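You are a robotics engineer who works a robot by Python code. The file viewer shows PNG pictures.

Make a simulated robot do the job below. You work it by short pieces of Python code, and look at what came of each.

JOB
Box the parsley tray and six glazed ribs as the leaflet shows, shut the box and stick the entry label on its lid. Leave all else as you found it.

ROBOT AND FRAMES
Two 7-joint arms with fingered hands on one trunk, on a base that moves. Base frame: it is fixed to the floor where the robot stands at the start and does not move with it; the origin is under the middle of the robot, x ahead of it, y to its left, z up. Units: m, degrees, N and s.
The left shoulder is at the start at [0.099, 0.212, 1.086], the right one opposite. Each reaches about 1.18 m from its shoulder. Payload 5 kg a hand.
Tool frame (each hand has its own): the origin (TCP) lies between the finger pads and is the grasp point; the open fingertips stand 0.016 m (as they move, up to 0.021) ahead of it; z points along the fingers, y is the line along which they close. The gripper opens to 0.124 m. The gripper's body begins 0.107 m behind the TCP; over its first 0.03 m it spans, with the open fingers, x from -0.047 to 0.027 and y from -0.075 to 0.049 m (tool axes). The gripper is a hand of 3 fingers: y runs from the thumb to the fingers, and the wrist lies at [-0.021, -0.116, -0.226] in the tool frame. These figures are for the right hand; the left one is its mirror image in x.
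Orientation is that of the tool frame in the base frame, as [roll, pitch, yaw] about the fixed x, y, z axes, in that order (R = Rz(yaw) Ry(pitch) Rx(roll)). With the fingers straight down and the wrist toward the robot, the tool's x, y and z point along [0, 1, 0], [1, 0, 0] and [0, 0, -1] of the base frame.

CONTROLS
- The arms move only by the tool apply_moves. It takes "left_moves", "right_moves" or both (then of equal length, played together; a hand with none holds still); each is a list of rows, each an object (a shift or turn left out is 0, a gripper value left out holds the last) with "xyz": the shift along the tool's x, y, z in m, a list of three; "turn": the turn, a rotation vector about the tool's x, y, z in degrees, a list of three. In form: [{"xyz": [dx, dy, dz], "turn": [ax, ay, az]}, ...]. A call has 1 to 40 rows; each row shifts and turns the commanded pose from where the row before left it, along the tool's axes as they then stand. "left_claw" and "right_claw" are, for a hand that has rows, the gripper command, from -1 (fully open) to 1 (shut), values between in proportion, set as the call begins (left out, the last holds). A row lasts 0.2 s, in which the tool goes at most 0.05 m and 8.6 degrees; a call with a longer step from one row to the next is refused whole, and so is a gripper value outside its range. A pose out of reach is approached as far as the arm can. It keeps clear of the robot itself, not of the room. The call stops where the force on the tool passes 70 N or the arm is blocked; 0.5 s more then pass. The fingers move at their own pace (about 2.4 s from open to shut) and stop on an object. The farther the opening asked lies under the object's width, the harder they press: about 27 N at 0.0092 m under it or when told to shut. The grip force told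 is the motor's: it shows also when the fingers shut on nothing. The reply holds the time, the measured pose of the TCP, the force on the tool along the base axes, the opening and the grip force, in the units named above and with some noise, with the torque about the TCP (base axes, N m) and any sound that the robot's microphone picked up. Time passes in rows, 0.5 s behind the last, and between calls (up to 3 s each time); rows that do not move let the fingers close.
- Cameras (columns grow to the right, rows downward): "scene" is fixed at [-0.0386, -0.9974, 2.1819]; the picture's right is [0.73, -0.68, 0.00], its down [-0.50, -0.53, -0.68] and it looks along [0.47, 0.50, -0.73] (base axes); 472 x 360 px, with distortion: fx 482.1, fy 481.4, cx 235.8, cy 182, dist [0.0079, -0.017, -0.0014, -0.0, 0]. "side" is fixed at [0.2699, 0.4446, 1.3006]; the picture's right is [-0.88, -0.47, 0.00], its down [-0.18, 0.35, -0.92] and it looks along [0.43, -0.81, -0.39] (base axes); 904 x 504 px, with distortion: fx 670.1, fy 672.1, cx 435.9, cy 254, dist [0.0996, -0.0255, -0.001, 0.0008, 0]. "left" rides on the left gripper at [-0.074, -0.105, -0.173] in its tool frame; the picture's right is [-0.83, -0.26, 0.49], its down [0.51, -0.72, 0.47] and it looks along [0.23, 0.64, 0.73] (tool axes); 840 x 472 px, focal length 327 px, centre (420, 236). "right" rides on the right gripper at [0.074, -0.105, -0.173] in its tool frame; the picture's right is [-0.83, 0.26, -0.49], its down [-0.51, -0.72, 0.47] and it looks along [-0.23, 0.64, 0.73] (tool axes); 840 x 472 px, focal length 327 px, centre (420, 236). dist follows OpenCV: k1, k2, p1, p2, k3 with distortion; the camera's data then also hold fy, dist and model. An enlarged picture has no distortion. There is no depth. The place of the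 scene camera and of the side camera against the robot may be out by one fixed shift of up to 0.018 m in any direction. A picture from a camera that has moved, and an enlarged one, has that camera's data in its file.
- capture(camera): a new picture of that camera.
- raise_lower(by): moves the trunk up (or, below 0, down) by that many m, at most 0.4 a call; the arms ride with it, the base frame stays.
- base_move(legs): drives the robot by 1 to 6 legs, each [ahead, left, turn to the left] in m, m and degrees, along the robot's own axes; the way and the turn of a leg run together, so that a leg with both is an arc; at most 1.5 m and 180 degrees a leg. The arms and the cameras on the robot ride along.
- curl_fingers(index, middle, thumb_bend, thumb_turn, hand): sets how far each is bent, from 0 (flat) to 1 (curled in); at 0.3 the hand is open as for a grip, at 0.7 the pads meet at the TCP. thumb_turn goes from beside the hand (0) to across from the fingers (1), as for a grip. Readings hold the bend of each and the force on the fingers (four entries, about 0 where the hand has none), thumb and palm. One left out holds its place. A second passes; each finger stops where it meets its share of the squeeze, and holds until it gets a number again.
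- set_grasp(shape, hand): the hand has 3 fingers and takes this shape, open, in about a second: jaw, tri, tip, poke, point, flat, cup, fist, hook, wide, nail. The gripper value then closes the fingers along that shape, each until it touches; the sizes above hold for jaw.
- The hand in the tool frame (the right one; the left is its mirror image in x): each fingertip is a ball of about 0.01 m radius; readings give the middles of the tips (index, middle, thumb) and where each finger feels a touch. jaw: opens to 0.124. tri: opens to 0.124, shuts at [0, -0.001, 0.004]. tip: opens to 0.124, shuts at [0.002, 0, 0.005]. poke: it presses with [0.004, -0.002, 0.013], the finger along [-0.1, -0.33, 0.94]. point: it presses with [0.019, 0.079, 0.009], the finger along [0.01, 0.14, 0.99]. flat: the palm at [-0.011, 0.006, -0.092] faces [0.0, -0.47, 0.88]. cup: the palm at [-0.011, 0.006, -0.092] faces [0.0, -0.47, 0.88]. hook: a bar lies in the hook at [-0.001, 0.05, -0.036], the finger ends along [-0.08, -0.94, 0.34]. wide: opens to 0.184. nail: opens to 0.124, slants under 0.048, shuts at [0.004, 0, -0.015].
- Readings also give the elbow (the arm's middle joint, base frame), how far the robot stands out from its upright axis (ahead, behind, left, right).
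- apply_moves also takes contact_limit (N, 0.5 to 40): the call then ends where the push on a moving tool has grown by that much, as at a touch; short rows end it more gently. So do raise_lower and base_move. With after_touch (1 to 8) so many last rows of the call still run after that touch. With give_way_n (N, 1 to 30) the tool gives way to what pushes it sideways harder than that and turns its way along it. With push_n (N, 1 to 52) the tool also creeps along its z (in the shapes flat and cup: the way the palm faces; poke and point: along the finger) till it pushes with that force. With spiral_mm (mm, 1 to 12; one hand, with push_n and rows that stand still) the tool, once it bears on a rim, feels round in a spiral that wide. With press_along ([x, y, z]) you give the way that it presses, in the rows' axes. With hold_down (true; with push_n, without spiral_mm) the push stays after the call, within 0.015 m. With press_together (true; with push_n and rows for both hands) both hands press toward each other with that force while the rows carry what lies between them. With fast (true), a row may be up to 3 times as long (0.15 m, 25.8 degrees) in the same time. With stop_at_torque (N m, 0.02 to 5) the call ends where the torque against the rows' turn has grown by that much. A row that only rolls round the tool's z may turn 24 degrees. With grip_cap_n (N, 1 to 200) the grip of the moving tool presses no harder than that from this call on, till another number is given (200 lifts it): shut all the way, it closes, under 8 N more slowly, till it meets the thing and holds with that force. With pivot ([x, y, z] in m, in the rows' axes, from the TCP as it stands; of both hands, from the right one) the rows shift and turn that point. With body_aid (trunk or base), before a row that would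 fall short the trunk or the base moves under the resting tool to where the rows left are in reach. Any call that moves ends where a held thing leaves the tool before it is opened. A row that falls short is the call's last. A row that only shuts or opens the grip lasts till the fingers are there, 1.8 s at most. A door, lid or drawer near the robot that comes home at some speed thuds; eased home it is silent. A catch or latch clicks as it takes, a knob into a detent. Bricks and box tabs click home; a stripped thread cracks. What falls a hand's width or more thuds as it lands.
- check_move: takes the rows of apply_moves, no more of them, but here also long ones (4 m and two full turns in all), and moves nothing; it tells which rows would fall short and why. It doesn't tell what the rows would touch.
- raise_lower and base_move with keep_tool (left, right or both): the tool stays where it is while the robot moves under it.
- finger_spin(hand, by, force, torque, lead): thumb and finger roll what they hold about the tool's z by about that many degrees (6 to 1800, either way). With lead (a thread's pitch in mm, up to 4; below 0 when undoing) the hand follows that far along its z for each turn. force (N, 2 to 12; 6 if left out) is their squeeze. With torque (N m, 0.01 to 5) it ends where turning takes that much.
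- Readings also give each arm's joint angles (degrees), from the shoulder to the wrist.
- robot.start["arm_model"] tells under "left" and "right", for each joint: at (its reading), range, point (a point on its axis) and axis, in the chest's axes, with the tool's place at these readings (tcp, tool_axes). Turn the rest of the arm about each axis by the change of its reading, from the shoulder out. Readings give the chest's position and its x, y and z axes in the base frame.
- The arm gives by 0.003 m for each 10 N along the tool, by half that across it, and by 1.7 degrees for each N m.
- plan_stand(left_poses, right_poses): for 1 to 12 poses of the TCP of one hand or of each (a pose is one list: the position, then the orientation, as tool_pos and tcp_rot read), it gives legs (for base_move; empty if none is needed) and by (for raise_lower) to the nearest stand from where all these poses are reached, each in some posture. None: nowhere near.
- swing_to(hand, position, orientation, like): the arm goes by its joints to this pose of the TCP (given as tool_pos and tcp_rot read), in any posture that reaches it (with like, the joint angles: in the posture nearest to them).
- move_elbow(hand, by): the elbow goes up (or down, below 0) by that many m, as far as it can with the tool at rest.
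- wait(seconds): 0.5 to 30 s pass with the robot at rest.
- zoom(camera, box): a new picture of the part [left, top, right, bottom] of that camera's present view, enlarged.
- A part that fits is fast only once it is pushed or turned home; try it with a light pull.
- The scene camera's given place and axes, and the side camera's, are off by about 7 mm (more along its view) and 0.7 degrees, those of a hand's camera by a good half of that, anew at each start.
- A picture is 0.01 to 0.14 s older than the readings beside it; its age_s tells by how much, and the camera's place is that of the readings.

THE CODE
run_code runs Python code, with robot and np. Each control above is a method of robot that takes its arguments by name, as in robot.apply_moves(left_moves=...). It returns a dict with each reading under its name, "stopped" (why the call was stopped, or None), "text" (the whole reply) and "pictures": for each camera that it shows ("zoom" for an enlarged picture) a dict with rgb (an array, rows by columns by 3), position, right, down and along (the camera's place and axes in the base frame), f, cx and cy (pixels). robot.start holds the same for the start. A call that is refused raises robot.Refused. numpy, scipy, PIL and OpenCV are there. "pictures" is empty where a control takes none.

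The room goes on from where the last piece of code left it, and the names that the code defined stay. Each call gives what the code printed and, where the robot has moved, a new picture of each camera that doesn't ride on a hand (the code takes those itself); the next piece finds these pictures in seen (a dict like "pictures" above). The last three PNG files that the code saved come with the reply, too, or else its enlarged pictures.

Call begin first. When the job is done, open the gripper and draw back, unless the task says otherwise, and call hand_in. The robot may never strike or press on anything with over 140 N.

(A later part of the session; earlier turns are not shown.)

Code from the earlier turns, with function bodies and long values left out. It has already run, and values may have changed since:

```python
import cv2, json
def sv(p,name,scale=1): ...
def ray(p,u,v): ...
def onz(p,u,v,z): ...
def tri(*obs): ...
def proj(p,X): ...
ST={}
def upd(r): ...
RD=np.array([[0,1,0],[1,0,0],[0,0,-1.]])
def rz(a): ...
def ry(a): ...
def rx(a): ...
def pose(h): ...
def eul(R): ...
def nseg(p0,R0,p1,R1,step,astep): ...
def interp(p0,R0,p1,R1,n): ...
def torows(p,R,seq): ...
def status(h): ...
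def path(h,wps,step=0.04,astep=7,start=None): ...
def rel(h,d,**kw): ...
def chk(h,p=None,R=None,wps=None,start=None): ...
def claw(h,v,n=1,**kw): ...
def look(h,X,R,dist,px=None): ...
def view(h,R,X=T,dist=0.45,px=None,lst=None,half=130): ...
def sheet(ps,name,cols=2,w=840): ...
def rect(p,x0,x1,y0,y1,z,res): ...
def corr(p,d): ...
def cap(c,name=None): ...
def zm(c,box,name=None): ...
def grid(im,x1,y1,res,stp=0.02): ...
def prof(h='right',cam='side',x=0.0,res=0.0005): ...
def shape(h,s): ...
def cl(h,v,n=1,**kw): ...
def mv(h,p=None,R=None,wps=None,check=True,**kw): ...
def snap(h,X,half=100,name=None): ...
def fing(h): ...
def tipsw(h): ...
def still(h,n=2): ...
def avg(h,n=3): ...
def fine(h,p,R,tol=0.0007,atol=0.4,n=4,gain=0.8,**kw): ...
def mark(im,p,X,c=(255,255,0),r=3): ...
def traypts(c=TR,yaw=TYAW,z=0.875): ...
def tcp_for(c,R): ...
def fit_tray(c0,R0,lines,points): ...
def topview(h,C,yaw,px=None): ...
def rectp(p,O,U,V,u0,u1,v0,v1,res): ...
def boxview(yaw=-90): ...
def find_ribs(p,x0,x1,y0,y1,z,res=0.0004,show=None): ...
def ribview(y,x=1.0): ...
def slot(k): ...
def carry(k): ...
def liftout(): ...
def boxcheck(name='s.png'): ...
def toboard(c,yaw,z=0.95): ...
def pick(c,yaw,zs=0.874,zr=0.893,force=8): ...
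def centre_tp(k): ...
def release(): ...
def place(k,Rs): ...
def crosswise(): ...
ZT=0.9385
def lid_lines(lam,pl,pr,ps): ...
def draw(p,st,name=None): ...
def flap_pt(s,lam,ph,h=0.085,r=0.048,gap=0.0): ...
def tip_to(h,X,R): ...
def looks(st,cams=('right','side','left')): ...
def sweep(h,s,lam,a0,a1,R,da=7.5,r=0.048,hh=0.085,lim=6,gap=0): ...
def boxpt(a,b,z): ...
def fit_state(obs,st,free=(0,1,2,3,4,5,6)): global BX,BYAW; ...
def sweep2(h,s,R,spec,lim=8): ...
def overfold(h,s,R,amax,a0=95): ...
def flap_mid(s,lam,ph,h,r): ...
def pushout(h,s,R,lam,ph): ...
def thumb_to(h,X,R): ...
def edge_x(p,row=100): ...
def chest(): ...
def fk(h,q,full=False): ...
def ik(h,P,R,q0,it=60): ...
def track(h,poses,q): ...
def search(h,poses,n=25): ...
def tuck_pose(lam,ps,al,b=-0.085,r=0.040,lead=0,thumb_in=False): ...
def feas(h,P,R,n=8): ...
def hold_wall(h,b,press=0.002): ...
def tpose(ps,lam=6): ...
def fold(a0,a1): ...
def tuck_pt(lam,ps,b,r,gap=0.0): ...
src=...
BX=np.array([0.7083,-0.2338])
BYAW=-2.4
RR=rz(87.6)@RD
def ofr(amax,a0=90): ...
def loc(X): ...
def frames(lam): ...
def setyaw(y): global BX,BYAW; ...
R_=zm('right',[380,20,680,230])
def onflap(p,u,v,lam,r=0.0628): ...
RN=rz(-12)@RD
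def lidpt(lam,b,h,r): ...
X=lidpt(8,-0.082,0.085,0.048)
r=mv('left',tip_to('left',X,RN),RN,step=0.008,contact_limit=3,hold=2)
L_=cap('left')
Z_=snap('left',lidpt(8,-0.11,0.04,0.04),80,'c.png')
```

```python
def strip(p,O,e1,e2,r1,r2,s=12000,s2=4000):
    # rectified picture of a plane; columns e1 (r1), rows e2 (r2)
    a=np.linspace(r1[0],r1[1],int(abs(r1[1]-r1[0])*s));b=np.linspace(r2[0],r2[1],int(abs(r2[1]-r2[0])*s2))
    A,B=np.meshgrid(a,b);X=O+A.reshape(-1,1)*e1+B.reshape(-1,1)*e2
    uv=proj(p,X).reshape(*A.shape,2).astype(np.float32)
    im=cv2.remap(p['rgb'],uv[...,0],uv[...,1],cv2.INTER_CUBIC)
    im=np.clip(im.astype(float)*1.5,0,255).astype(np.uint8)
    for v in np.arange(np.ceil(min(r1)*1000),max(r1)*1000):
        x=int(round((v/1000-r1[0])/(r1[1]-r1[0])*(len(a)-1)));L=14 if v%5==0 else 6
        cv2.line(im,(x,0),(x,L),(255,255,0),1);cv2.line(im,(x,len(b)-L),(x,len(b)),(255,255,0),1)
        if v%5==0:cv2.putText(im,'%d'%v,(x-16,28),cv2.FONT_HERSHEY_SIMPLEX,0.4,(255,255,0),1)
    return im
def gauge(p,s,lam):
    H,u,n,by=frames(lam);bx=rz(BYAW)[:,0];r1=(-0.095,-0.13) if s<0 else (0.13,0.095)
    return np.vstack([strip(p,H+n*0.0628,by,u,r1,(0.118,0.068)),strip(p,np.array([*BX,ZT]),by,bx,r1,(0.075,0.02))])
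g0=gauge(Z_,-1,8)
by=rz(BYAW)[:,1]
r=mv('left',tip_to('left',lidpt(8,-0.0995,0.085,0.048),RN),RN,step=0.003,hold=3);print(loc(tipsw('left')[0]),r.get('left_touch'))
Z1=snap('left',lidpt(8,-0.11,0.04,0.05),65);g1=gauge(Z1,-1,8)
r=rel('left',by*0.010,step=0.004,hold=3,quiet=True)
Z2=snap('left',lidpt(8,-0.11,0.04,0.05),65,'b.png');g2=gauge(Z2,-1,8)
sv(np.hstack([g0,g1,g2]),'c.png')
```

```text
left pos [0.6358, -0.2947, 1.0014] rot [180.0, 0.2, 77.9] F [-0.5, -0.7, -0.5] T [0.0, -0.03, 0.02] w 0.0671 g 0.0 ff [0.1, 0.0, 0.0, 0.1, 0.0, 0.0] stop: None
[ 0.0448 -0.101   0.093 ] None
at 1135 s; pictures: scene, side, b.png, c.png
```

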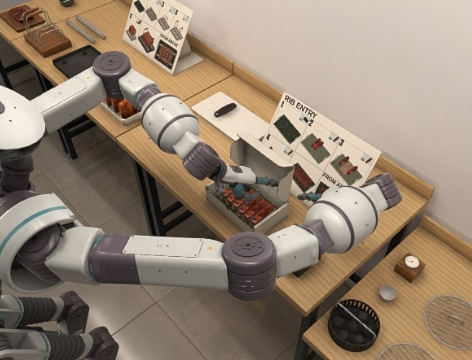

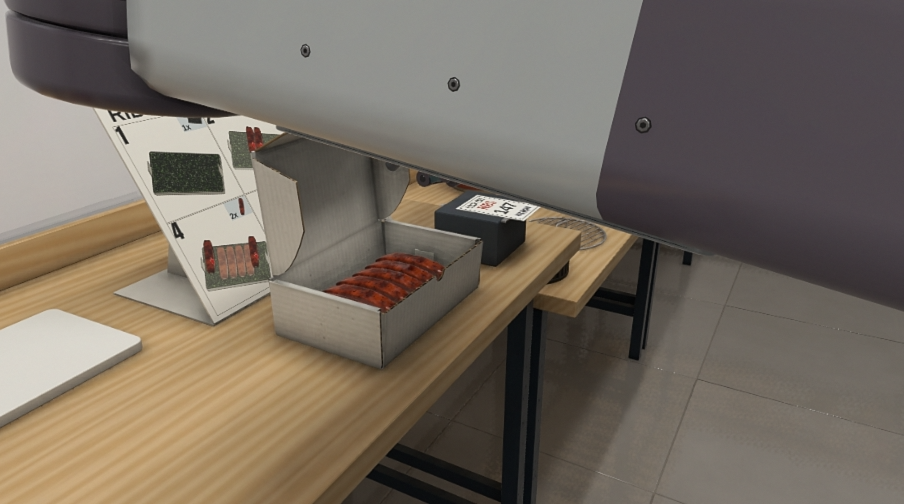

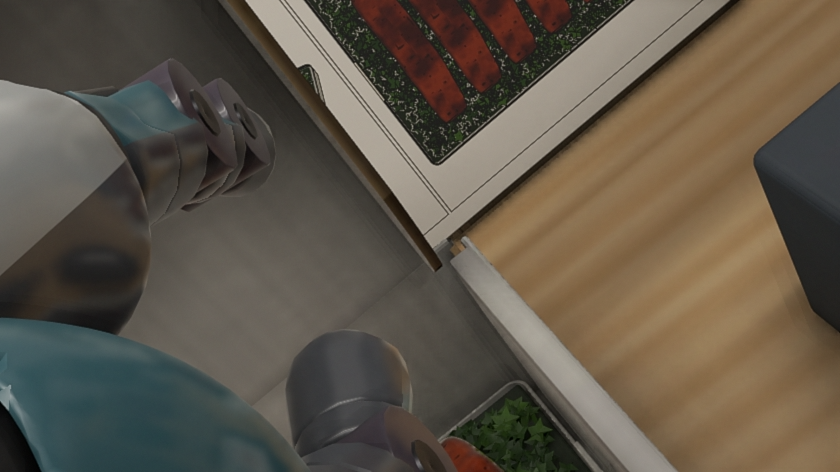

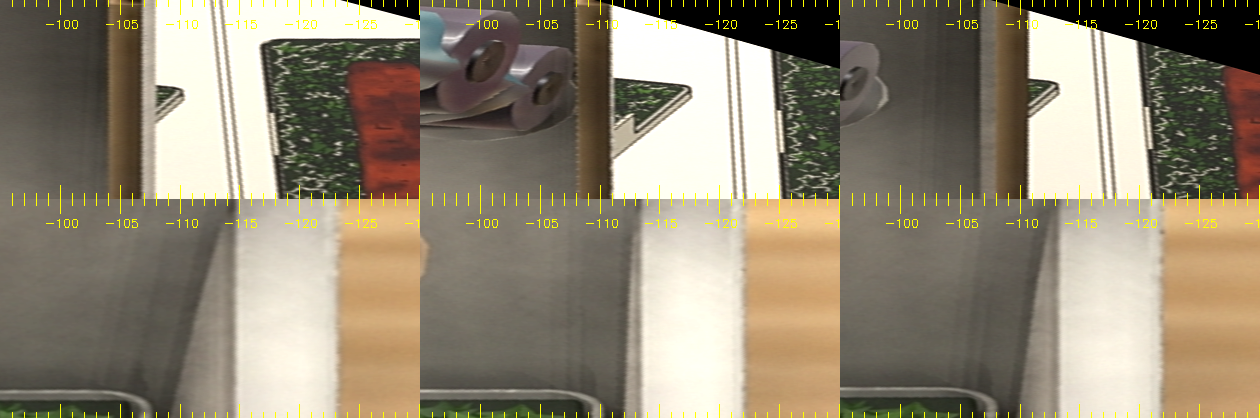

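```python
r=mv('left',tip_to('left',lidpt(8,-0.1035,0.085,0.048),RN),RN,step=0.003,hold=3);print(loc(tipsw('left')[0]),r.get('left_touch'))
Z1=snap('left',lidpt(8,-0.11,0.05,0.05),70);g1=gauge(Z1,-1,8)
r=rel('left',by*0.010,step=0.004,hold=3,quiet=True)
Z2=snap('left',lidpt(8,-0.11,0.05,0.05),70,'b.png');g2=gauge(Z2,-1,8)
sv(np.hstack([g1,g2]),'c.png')
```

```text
left pos [0.6369, -0.2965, 1.0017] rot [179.7, -0.1, 77.9] F [-0.5, 0.3, -0.4] T [0.0, 0.0, 0.02] w 0.0671 g 0.0 ff [0.0, 0.1, 0.0, 0.1, 0.0, 0.0] stop: None
[ 0.0458 -0.1029  0.0938] None
at 1138 s; pictures: scene, side, b.png, c.png
```

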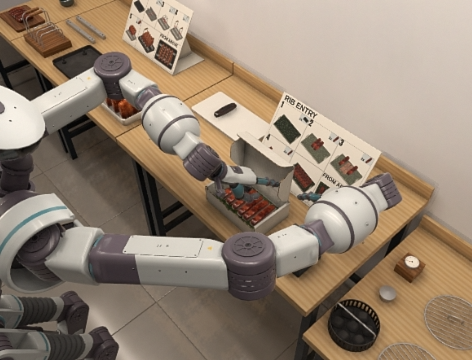

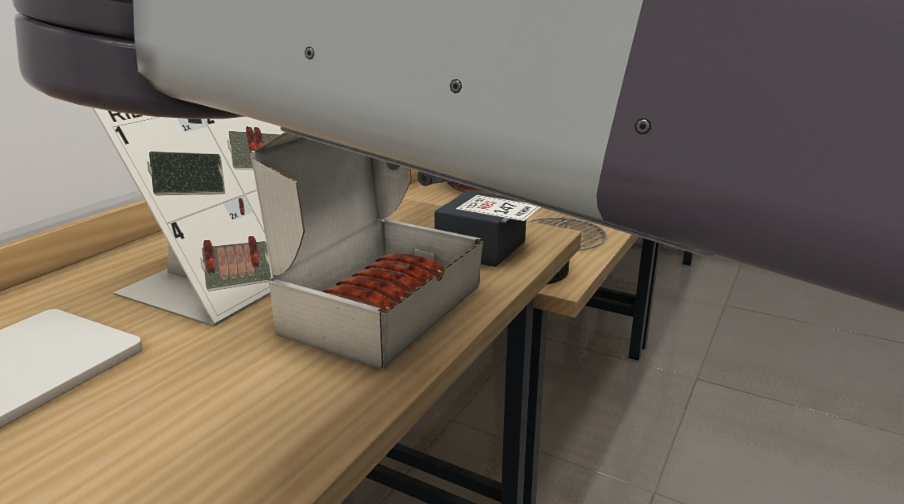

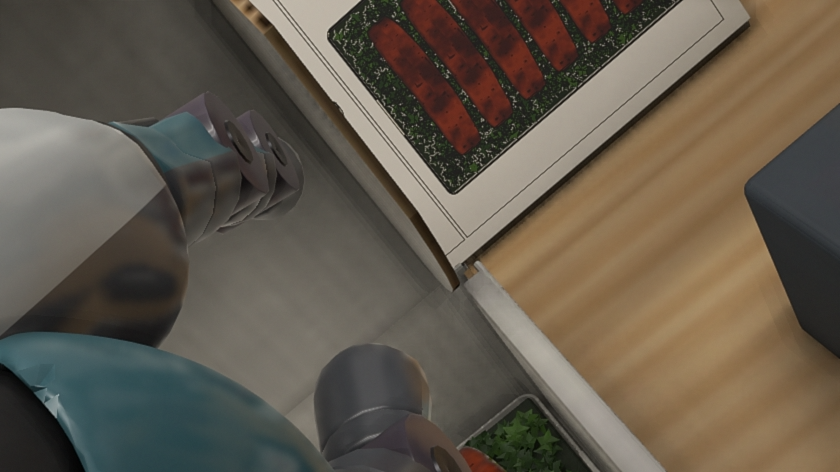

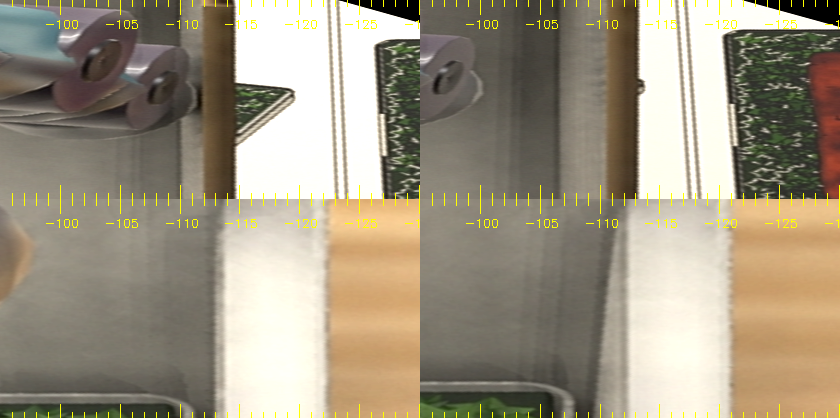

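```python
bx=rz(BYAW)[:,0]
rel('left',-bx*0.07+by*0.01,step=0.015,quiet=True)
c=pose('left')[0]+pose('left')[1]@np.array([-0.074,-0.105,-0.173])
rel('left',by*(0.110-loc(c)[1]),step=0.025,hold=3)
Z3=snap('left',lidpt(8,0.11,0.05,0.05),70,'b.png');print(loc(Z3['position']))
sv(gauge(Z3,1,8),'c.png')
L_=cap('left');sv(draw(L_,(8,88,86.5,66)),'a.png')
```

```text
left pos [0.5744, -0.0632, 1.0019] rot [179.7, -0.1, 77.9] F [0.3, 0.9, -0.3] T [-0.02, -0.03, 0.0] w 0.0671 g 0.0 ff [0.0, 0.1, 0.1, 0.0, 0.0, 0.0] stop: None
[-0.2539  0.1152  0.2359]
at 1142 s; pictures: scene, side, b.png, c.png, a.png
```

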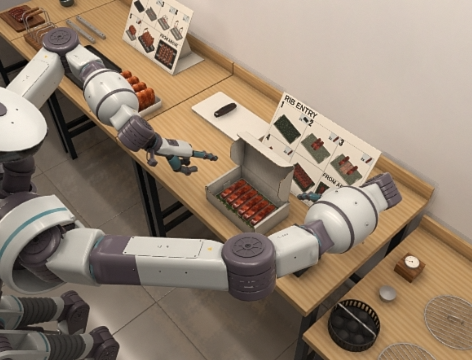

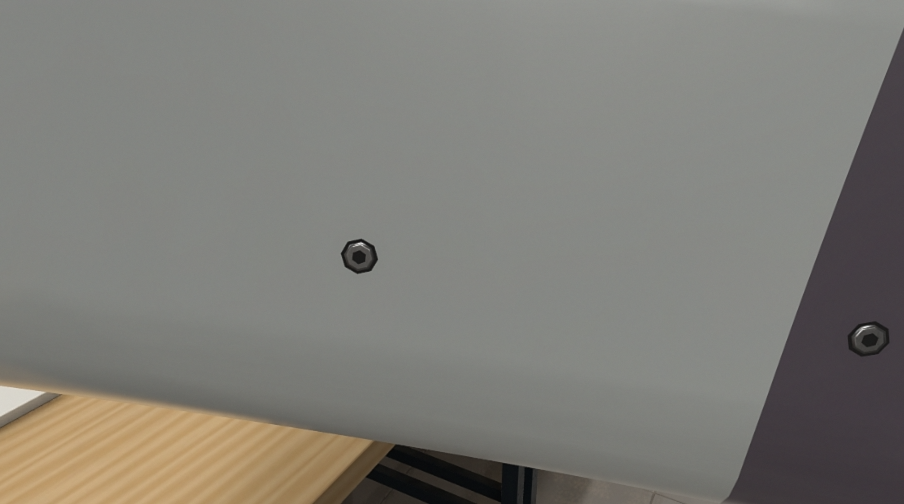

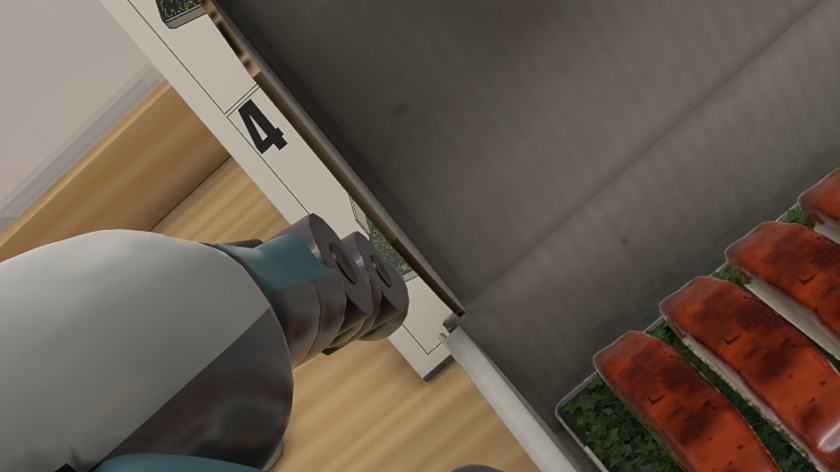

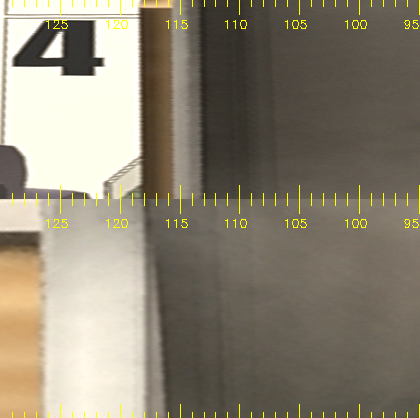

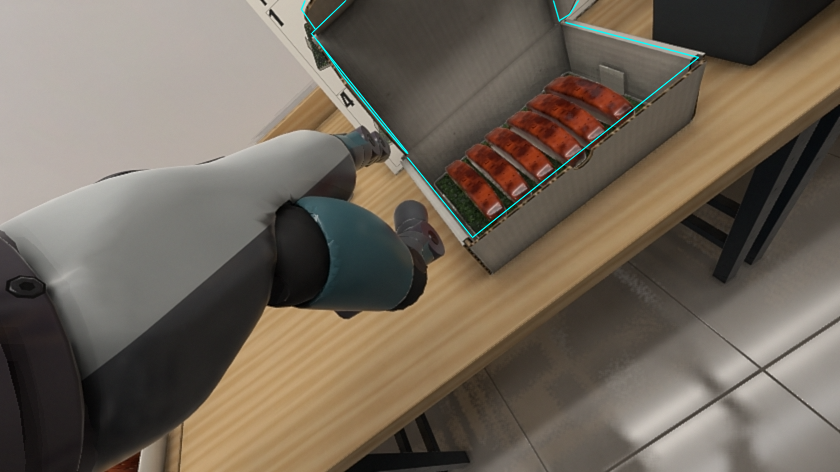

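```python
print(ST['left_elbow'],ST['left_joint angles'])
mv('left',[0.58,-0.20,1.12],RN,step=0.03,quiet=True)
shape('left','jaw')
TV=boxview();sv(TV,'a.png');print(loc(TV['position']),ST['left_elbow'])
bx,by=rz(BYAW)[:,0],rz(BYAW)[:,1]
def plan(p,z,ra=(0.12,-0.11),rb=(0.15,-0.15),s=3000):
    a=np.linspace(*ra,int(abs(ra[1]-ra[0])*s));b=np.linspace(*rb,int(abs(rb[1]-rb[0])*s))
    B,A=np.meshgrid(b,a);X=np.array([*BX,z])+A.reshape(-1,1)*rz(BYAW)[:,0]+B.reshape(-1,1)*rz(BYAW)[:,1]
    uv=proj(p,X).reshape(*A.shape,2).astype(np.float32)
    im=cv2.remap(p['rgb'],uv[...,0],uv[...,1],cv2.INTER_CUBIC)
    for v in range(-200,201,10):
        y=int(round((v/1000-ra[0])/(ra[1]-ra[0])*(len(a)-1)));x=int(round((v/1000-rb[0])/(rb[1]-rb[0])*(len(b)-1)))
        cv2.line(im,(0,y),(10,y),(255,255,0),1);cv2.line(im,(x,0),(x,10),(255,255,0),1)
        if v%20==0:cv2.putText(im,str(v),(12,y+4),0,0.35,(255,255,0),1);cv2.putText(im,str(v),(x-12,22),0,0.35,(255,255,0),1)
    return im
sv(plan(TV,ZT),'b.png')
S_=zm('side',[230,100,510,380],'c.png')
```

```text
[0.5015, 0.4197, 1.2926] [128.8, 29.9, -98.9, 130.4, 56.7, -81.7, 93.0]
left pos [0.8146, -0.264, 1.241] rot [-155.3, -13.3, -2.8] F [-1.3, -0.6, 0.5] T [0.01, 0.0, 0.01] w 0.1211 g 0.1 ff [0.0, 0.0, 0.0, 0.0, 0.0, 0.1] stop: None
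[-0.0059 -0.0033  0.4817] [0.5117, 0.0828, 1.3776]
at 1149 s; pictures: scene, side, a.png, b.png, c.png
```

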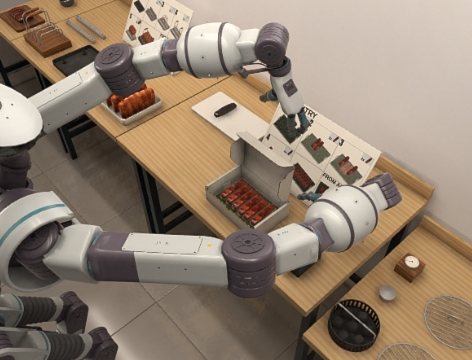

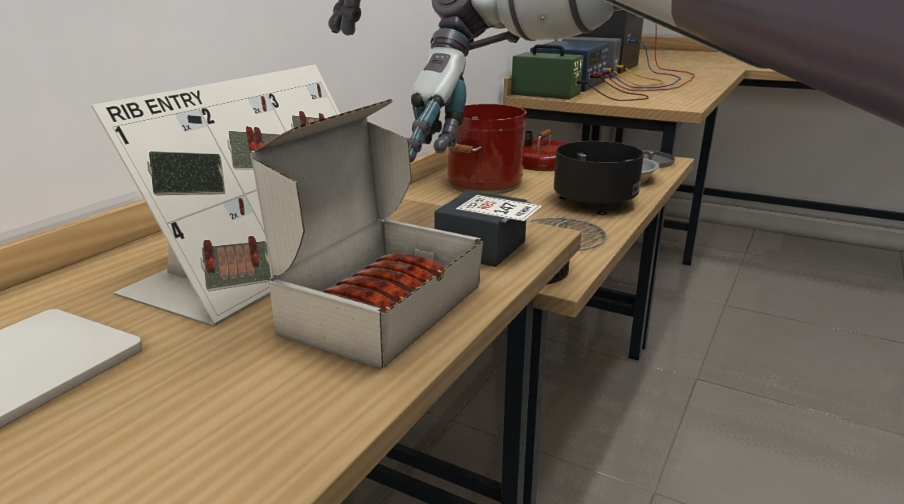

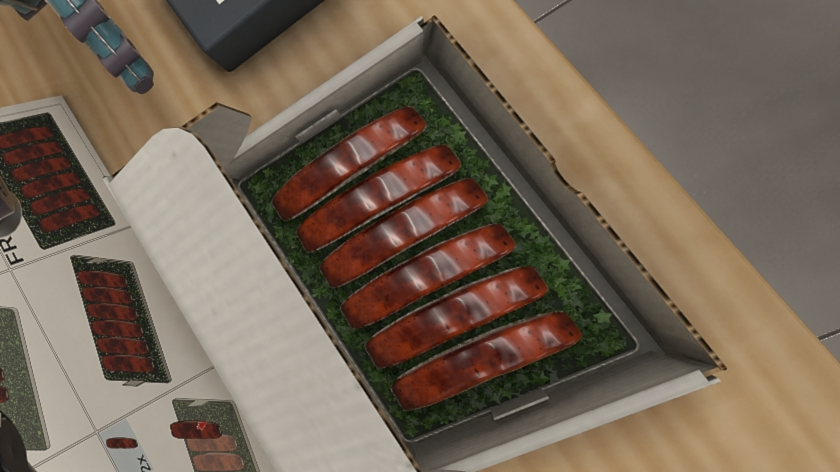

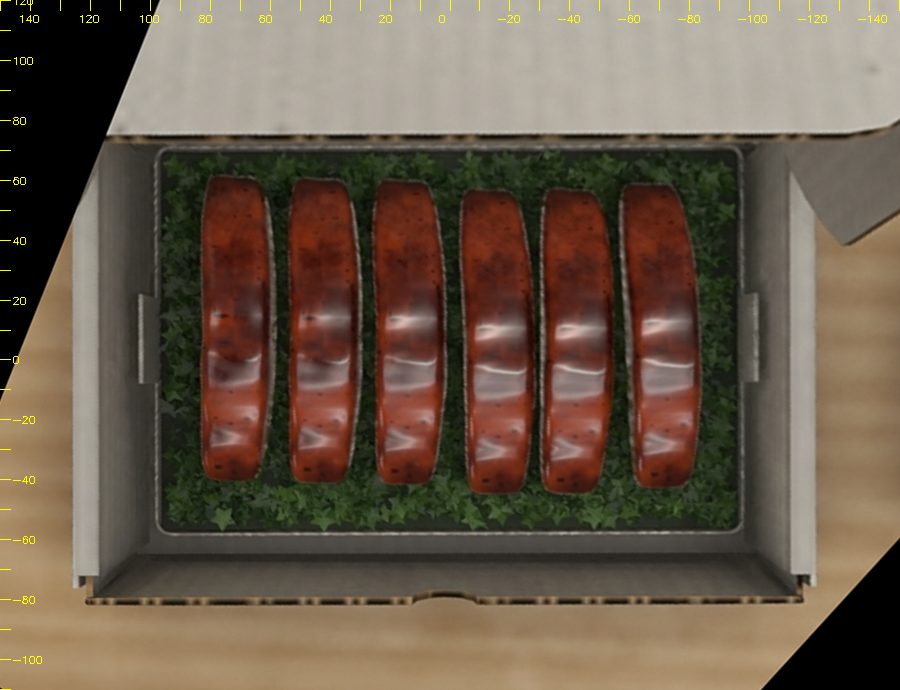

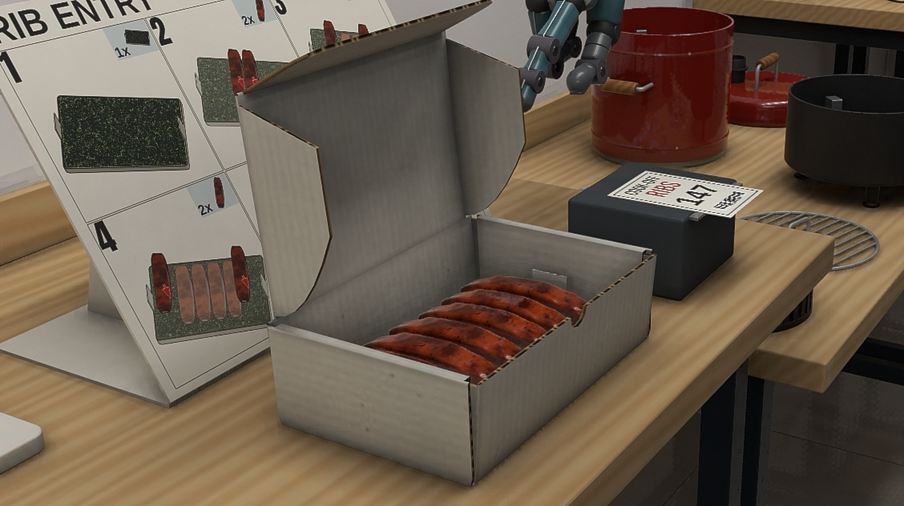

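```python
for n,o in dict(fr=((S_,655,254),(TV,433,18)),fl=((S_,477,381),(TV,724,368)),R4=((S_,520,67),(TV,216,103)),R3=((S_,525,143),(TV,250,117)),tr=((S_,446,33),(TV,108,180))).items():
    X,e=tri(*o);print(n,'loc',loc(X),e)
def onb(p,u,v,b):
    o,d=ray(p,u,v);by=rz(BYAW)[:,1];t=(b-loc(o)[1])/(d@by);return loc(o+d*t)
Z4=zm('side',[240,135,330,195],'a.png');Z5=zm('side',[255,255,400,375],'b.png')
for n,uv,b in[('tl',(241,97),0.1145),('hl',(272,322),0.1145),('hr',(470,216),-0.1105),('L4',(318,146),0.117),('L3',(331,238),0.117),('fl',(477,381),0.121),('flb',(474,484),0.121),('blb',(280,422),0.126),('blt',(270,330),0.126)]:
    print(n,onb(S_,*uv,b))
```

```text
fr loc [-0.0806 -0.1177 -0.0022] [0.0008 0.0008]
fl loc [-0.0805  0.1213 -0.0007] [0.0005 0.0005]
R4 loc [ 0.0359 -0.1139  0.1298] [0.0008 0.0008]
R3 loc [ 0.0318 -0.1129  0.0705] [0.0006 0.0006]
tr loc [ 0.1003 -0.1082  0.1503] [0.0013 0.0013]
tl [0.098  0.1145 0.1512]
hl [ 0.0928  0.1145 -0.0046]
hr [ 0.0844 -0.1105  0.001 ]
L4 [0.0352 0.117  0.1292]
L3 [0.0311 0.117  0.0695]
fl [-0.0797  0.121  -0.0011]
flb [-0.0743  0.121  -0.0764]
blb [ 0.0841  0.126  -0.0742]
blt [ 0.0838  0.126  -0.0036]
at 1149 s; pictures: a.png, b.png
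```

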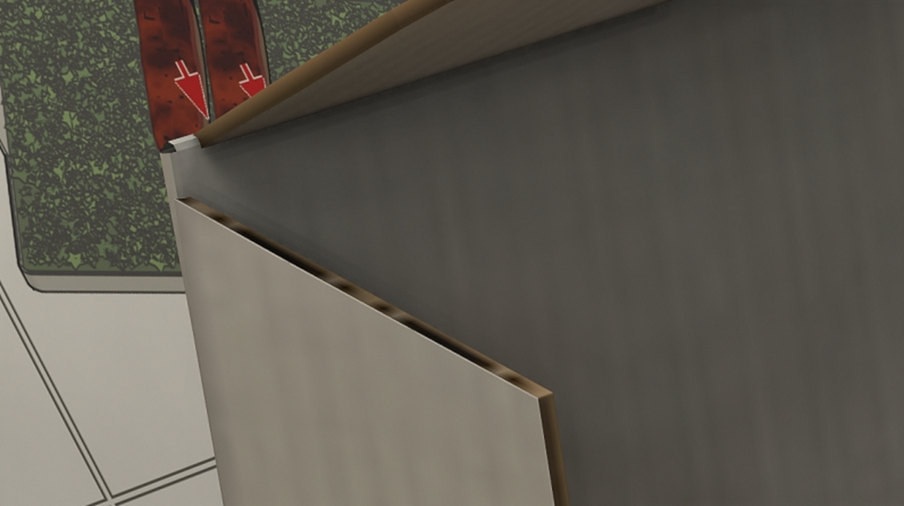

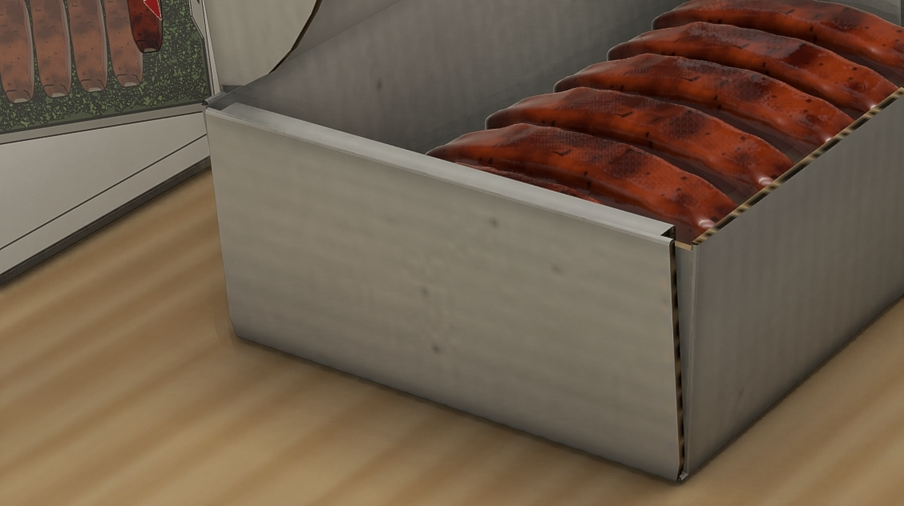

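```python
P0=robot.start['pictures'];print(P0.keys())
now=cap('side')
def crop(im,box,k=5):return cv2.resize(im[box[1]:box[3],box[0]:box[2]],None,fx=k,fy=k,interpolation=cv2.INTER_CUBIC)
sv(np.vstack([crop(P0['side']['rgb'],(250,205,500,375),4),crop(now['rgb'],(250,205,500,375),4)]),'a.png')
import glob,os
print(sorted(glob.glob('*.png')))
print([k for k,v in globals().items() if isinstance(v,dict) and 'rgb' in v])
```

```text
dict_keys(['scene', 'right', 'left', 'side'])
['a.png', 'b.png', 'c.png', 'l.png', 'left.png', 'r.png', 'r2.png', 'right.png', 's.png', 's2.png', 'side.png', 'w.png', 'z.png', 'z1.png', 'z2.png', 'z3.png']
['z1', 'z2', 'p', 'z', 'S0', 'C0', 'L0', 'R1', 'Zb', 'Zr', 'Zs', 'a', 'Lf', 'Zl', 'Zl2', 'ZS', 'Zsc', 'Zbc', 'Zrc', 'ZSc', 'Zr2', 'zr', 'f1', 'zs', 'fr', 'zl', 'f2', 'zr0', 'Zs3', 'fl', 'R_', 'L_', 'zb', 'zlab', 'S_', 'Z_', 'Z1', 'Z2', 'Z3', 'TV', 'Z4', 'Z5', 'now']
at 1149 s; pictures: a.png
```

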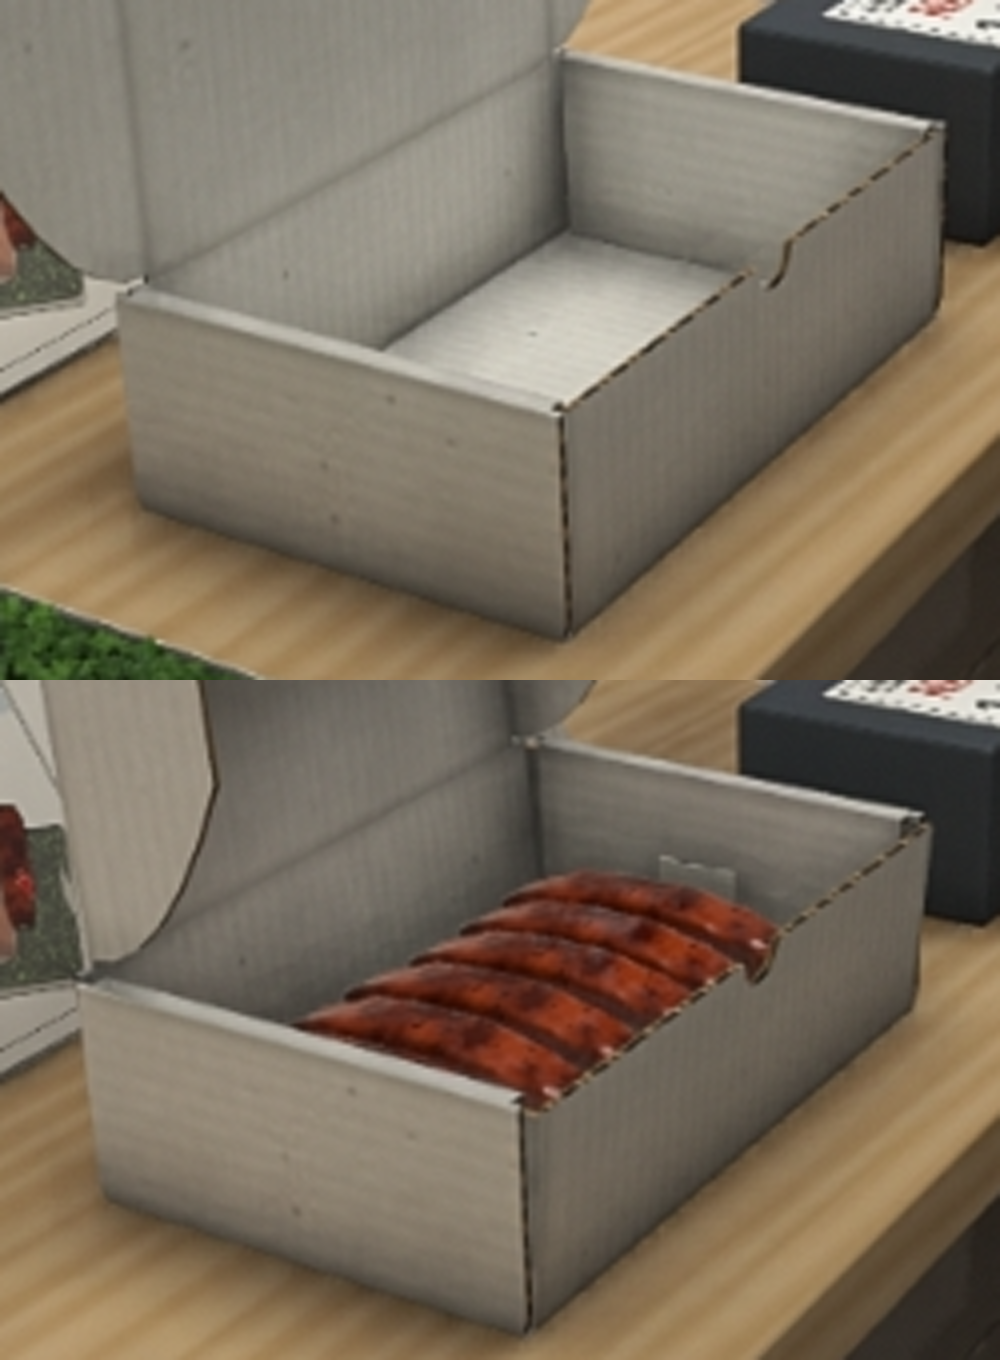

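```python
BX=BX+rz(BYAW)[:2,1]*0.002;AH=0.0835;ZH=0.0;LL=0.152
exec(src.replace('u*0.153','u*LL').replace('(0.0768,0.1155),(-0.0768,0.1155),(-0.0768,-0.1155),(0.0768,-0.1155)','(0.079,0.1155),(-0.079,0.1155),(-0.079,-0.1155),(0.079,-0.1155)'))
RB=rz(BYAW-90)@RD
mv('left',wps=[([0.82,-0.10,1.22],RB),([0.83,-0.03,1.08],RB)],step=0.03,claw=1,hold=1)
r=upd(robot.move_elbow(hand='left',by=0.15));print(ST['left_elbow'],ST['left_joint angles'])
shape('right','jaw');cl('right',0.226,4);fing('right')
def cpose(th,ps,r,pitch,gap=0.0,b=0.0):
    H,u,n,by=frames(th-90);C=H+u*LL;a=np.radians(ps)
    d=np.cos(a)*u+np.sin(a)*n;m=np.cos(a)*n-np.sin(a)*u
    T=C+by*b+d*r-m*(0.0118+gap);R=rz(BYAW)@ry(pitch)@RD
    return T-R@TH0,R
TH0=np.array(ST['right_fingertips'][2]);FI0=np.array(ST['right_fingertips'][0])
def fgap(th,P,R):
    H,u,n,by=frames(th-90);F=P+R@FI0-(H+u*LL);return round(-F@n-0.0118,4),round(F@u,4)
SP=[(96,66,0.050,15),(92,78,0.049,15),(86,85,0.047,15),(78,87,0.045,15),(70,88,0.043,14),(60,88,0.041,7),(50,88,0.040,-1),(40,94,0.039,-10),(30,100,0.038,-19),(24,100,0.038,-25),(20,100,0.038,-29)]
for s_ in SP:
    P,R=cpose(*s_);print(s_,P,R[:,2],fgap(s_[0],P,R))
P,R=cpose(96,66,0.05,15,gap=0.02)
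w=[([0.76,-0.53,1.20],RR),(P+[0,-0.1,0.06],rz(40)@RD),(P+[0,0,0.04],R),(P,R)]+[cpose(*s_) for s_ in SP]
c=robot.check_move(right_moves=path('right',w,0.1,20));print(c['text'][:700])
```

```text
left pos [0.8317, -0.0332, 1.0816] rot [-179.9, -0.5, -1.9] F [-0.9, -0.3, -0.5] T [0.02, 0.01, -0.02] w 0.0789 g 0.0 ff [0.1, 0.0, 0.0, 0.0, 0.0, 0.0] stop: None
[0.5125, 0.351, 1.3677] [135.2, 21.0, -114.4, 69.1, 144.7, -58.5, -61.7]
jaw 0.0472 [[0.0093, 0.0327, 0.0046], [-0.0155, 0.0342, 0.0055], [-0.0001, -0.0347, 0.0029]] [0.55, 0.54, 0.54, 1.0] [0.0, 0.0, 0.1, 0.1, 0.1, 0.1]
(96, 66, 0.05, 15) [ 0.8044 -0.2351  1.1187] [-0.2586  0.0099 -0.9659] (np.float64(0.0136), np.float64(0.0189))
(92, 78, 0.049, 15) [ 0.7866 -0.2344  1.1075] [-0.2586  0.0099 -0.9659] (np.float64(0.008), np.float64(0.0049))
(86, 85, 0.047, 15) [ 0.7686 -0.2337  1.0966] [-0.2586  0.0099 -0.9659] (np.float64(0.0056), np.float64(-0.0077))
(78, 87, 0.045, 15) [ 0.7481 -0.233   1.0856] [-0.2586  0.0099 -0.9659] (np.float64(0.0032), np.float64(-0.018))
(70, 88, 0.043, 14) [ 0.7296 -0.2322  1.0737] [-0.2417  0.0093 -0.9703] (np.float64(0.0006), np.float64(-0.0258))
(60, 88, 0.041, 7) [ 0.7088 -0.2314  1.06  ] [-0.1218  0.0047 -0.9925] (np.float64(0.0004), np.float64(-0.0287))
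(50, 88, 0.04, -1) [ 0.6899 -0.2307  1.0431] [ 0.0174 -0.0007 -0.9998] (np.float64(-0.0001), np.float64(-0.0305))
(40, 94, 0.039, -10) [ 0.6765 -0.2302  1.0205] [ 0.1735 -0.0067 -0.9848] (np.float64(-0.001), np.float64(-0.0356))
(30, 100, 0.038, -19) [ 0.6679 -0.2299  0.9969] [ 0.3253 -0.0125 -0.9455] (np.float64(-0.0015), np.float64(-0.0405))
(24, 100, 0.038, -25) [ 0.6625 -0.2297  0.9836] [ 0.4223 -0.0162 -0.9063] (np.float64(-0.0015), np.float64(-0.0405))
(20, 100, 0.038, -29) [ 0.6597 -0.2296  0.9745] [ 0.4845 -0.0186 -0.8746] (np.float64(-0.0015), np.float64(-0.0405))
every row is in reach
right fingertips at the last pose, as now bent (base frame): [[0.692, -0.222, 0.985], [0.692, -0.247, 0.986], [0.631, -0.229, 0.954]]
at 1157 s; pictures: scene, side
```

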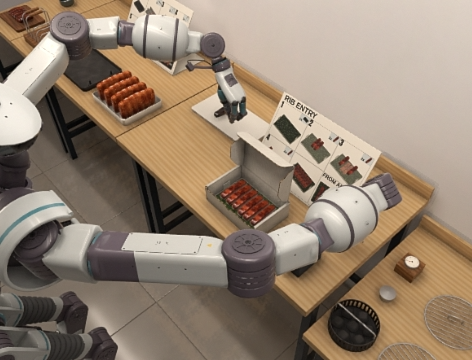

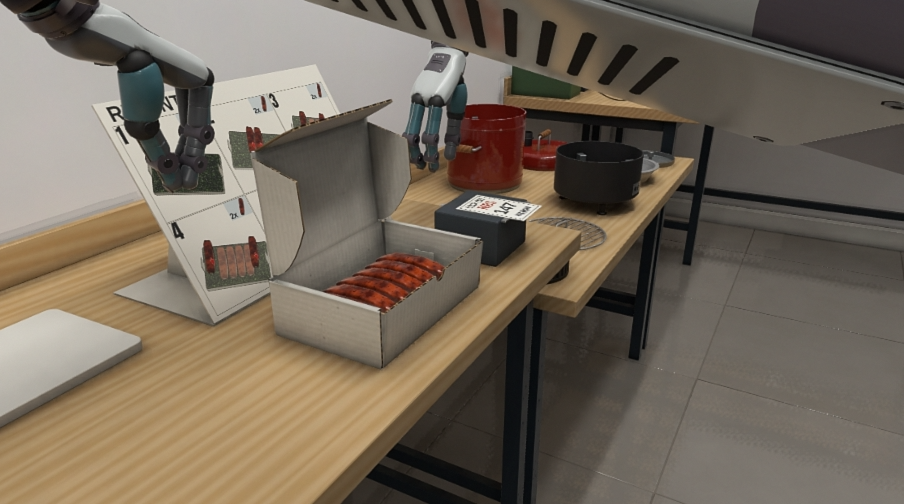

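```python
P,R=cpose(96,66,0.048,15,gap=0.008)
w=[([0.77,-0.53,1.20],RR),([0.78,-0.36,1.20],rz(40)@RD),(P+[0,0,0.05],R)]
mv('right',wps=w,step=0.03,hold=1)
r=mv('right',P,R,step=0.008,contact_limit=3,hold=1);fine('right',P,R,tol=0.0012,n=2)
print(ST['right_joint angles'],ST['right_elbow'],tipsw('right'))
def sideview(st,name='a.png',box=(220,60,520,380)):
    z=zm('side',box);sv(draw(z,st),name);return z
S_=sideview((6,87,86.5,66));R_=cap('right');sv(draw(R_,(6,87,86.5,66)),'b.png')
```

```text
right pos [0.8081, -0.237, 1.1729] rot [-165.3, 0.0, 87.8] F [0.0, -0.8, 0.1] T [0.0, -0.03, 0.0] w 0.0475 g 0.0 ff [0.1, 0.1, 0.0, 0.0, 0.1, 0.0] stop: None
right pos [0.8136, -0.2338, 1.1274] rot [-164.7, 0.0, 87.8] F [0.5, -0.4, -0.2] T [0.03, 0.02, -0.03] w 0.0475 g 0.0 ff [0.1, 0.1, 0.0, 0.0, 0.0, 0.1] stop: None
fine err mm [ 0.9532  0.5372 -1.0348] deg 0.30 F [0.0, 0.1, 0.5]
[148.0, 43.6, -117.6, 90.9, 95.2, -68.5, 47.1] [0.3989, -0.5194, 1.4023] [[ 0.8419 -0.2267  1.1109]
 [ 0.8422 -0.2515  1.1096]
 [ 0.7768 -0.2336  1.1296]]
at 1166 s; pictures: scene, side, a.png, b.png
```

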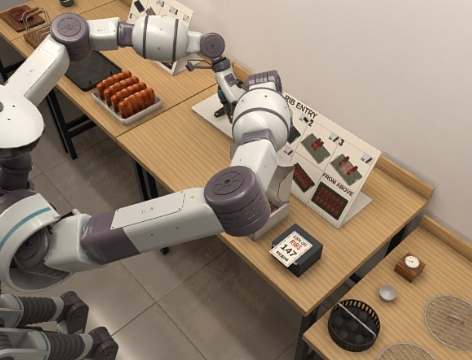

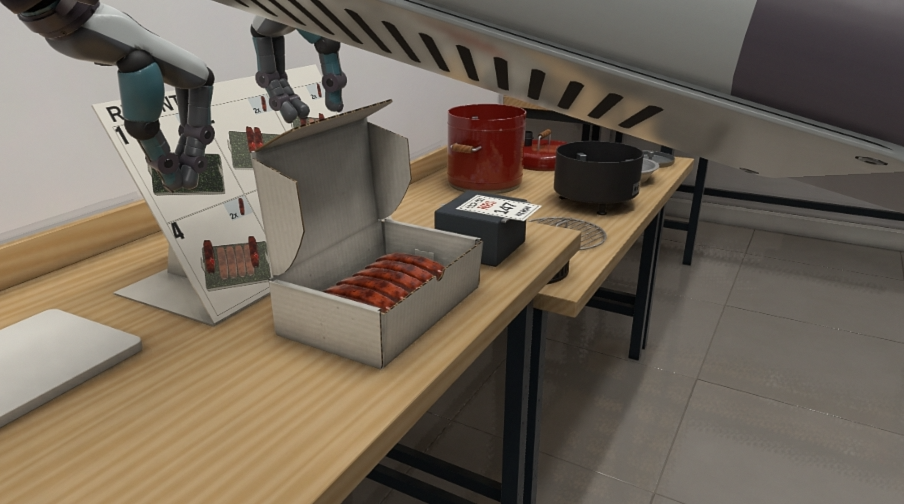

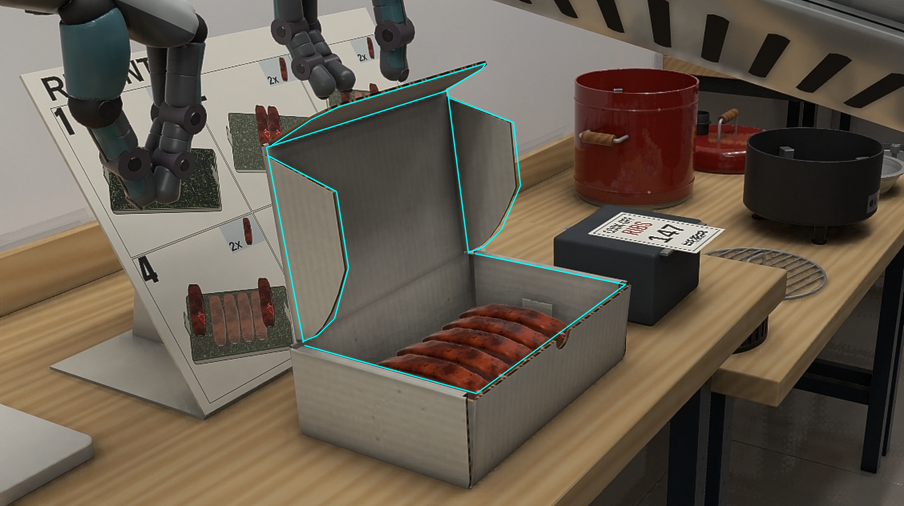

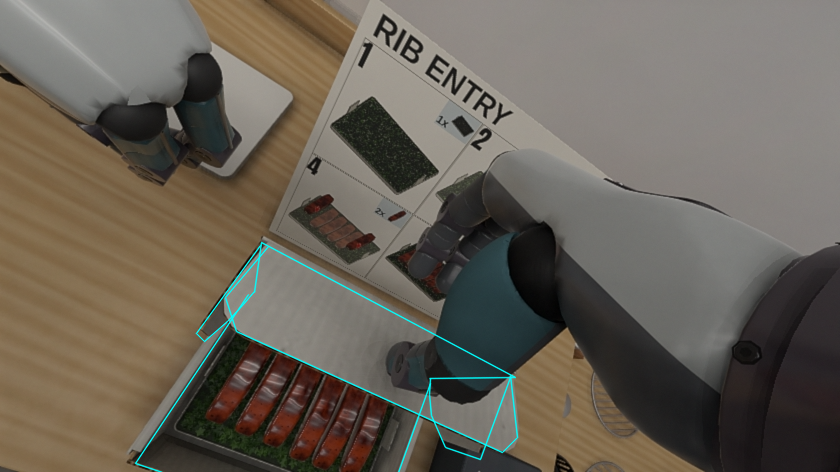

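```python
def go(sp,lim=9,step=0.005):
    r=mv('right',wps=[cpose(*s_) for s_ in sp],step=step,astep=2.5,contact_limit=lim,hold=3)
    print('meanF',r.get('right_mean force'),'touch',r.get('right_touch'),'sound',r.get('sound'));fing('right');return r
r=go([(96,68,0.047,15),(93,78,0.047,15),(87,85,0.046,15),(79,87,0.045,15),(70,88,0.043,14)])
S_=sideview((-20,87,86.5,88));R_=cap('right');sv(draw(R_,(-20,87,86.5,88)),'b.png')
print(list(r.keys()))
```

```text
right pos [0.7314, -0.2322, 1.0749] rot [-165.8, 0.0, 87.8] F [0.8, -1.1, 1.7] T [0.01, 0.06, -0.01] w 0.0472 g 0.0 ff [0.3, 0.1, 0.0, 0.0, 1.9, 0.1] stop: None
meanF [0.63, -0.74, 1.91] touch [None, None, [-0.0004, -0.0315, 0.0109]] sound None
jaw 0.0472 [[0.0089, 0.0336, 0.0052], [-0.0155, 0.0342, 0.0055], [-0.0004, -0.0358, 0.003]] [0.54, 0.54, 0.55, 1.0] [0.3, 0.1, 0.0, 0.0, 1.9, 0.1]
['stopped', 'text', 'time', 'left_tool_pos', 'left_tcp_rot', 'left_force', 'left_mean force', 'left_torque', 'left_gripper_width', 'left_grip_force', 'left_shape', 'left_bend', 'left_finger forces', 'left_fingertips', 'left_joint angles', 'left_elbow', 'right_tool_pos', 'right_tcp_rot', 'right_force', 'right_mean force', 'right_torque', 'right_gripper_width', 'right_grip_force', 'right_shape', 'right_bend', 'right_finger forces', 'right_fingertips', 'right_touch', 'right_joint angles', 'right_elbow', "right joints allow a turn about the tool's z of", 'trunk travel left (down, up)', 'robot x, y, heading', 'stands out', 'chest position', 'chest axes', 'pictures']
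at 1172 s; pictures: scene, side, a.png, b.png
```

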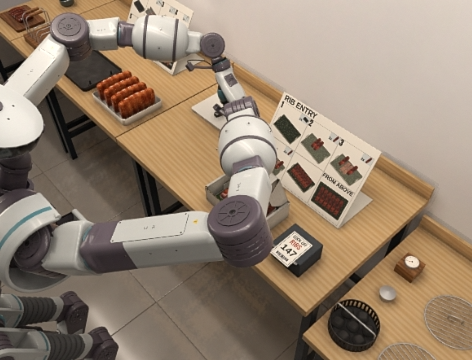

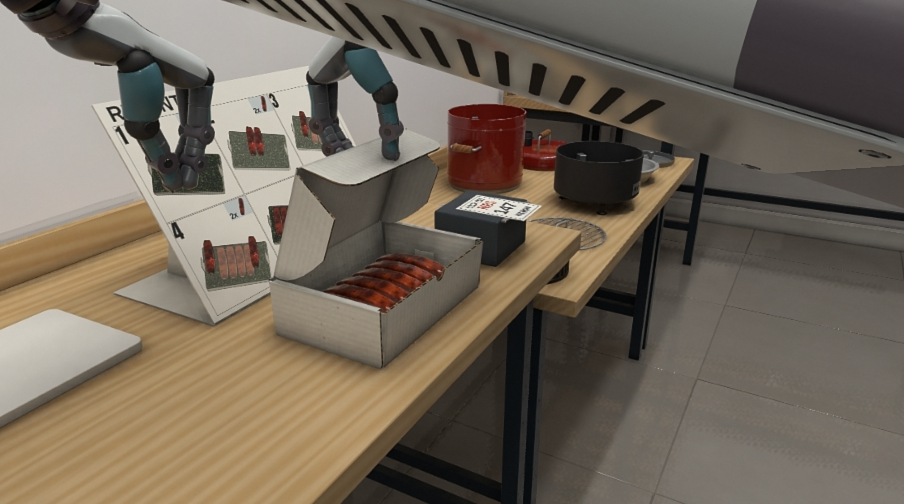

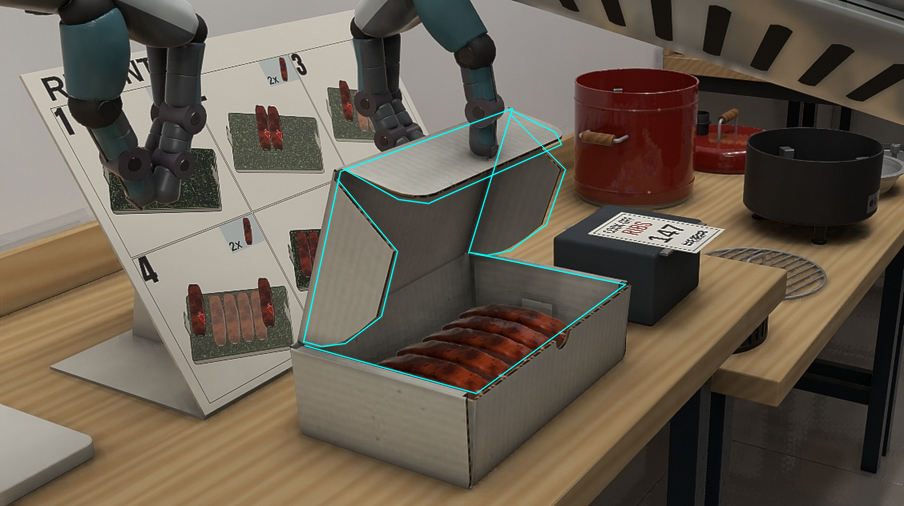

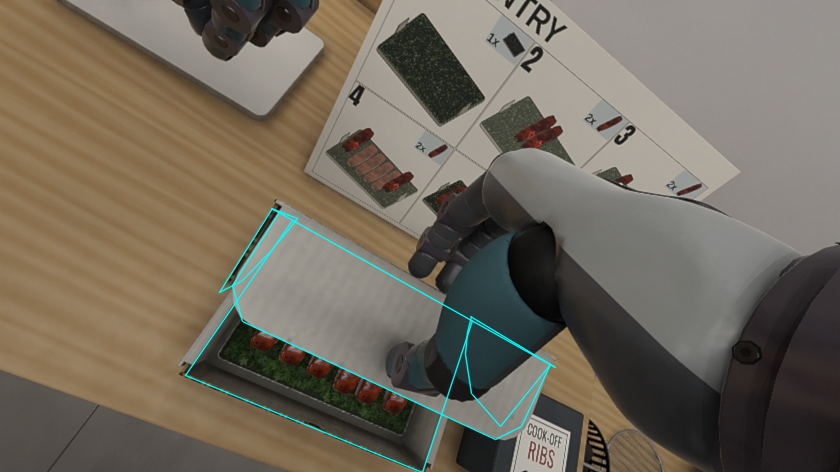

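```python
r=go([(60,88,0.041,7),(50,88,0.040,-1)])
S_=sideview((-40,87,86.5,88));R_=cap('right');sv(draw(R_,(-40,87,86.5,88)),'b.png')
```

```text
right pos [0.6876, -0.231, 1.0411] rot [179.1, 0.1, 88.0] F [-0.8, 0.8, 2.2] T [0.0, 0.07, -0.01] w 0.049 g 0.1 ff [0.6, 1.1, 0.1, 0.1, 2.3, 0.0] stop: None
meanF [-0.51, -0.39, 2.79] touch [[0.0093, 0.0272, 0.0102], [-0.0212, 0.0304, 0.014], [-0.0004, -0.0303, 0.0117]] sound None
jaw 0.049 [[0.0091, 0.0334, 0.0049], [-0.016, 0.0335, 0.0041], [0.0002, -0.0352, 0.0044]] [0.55, 0.55, 0.55, 1.0] [0.6, 1.1, 0.1, 0.1, 2.3, 0.0]
at 1175 s; pictures: scene, side, a.png, b.png
```

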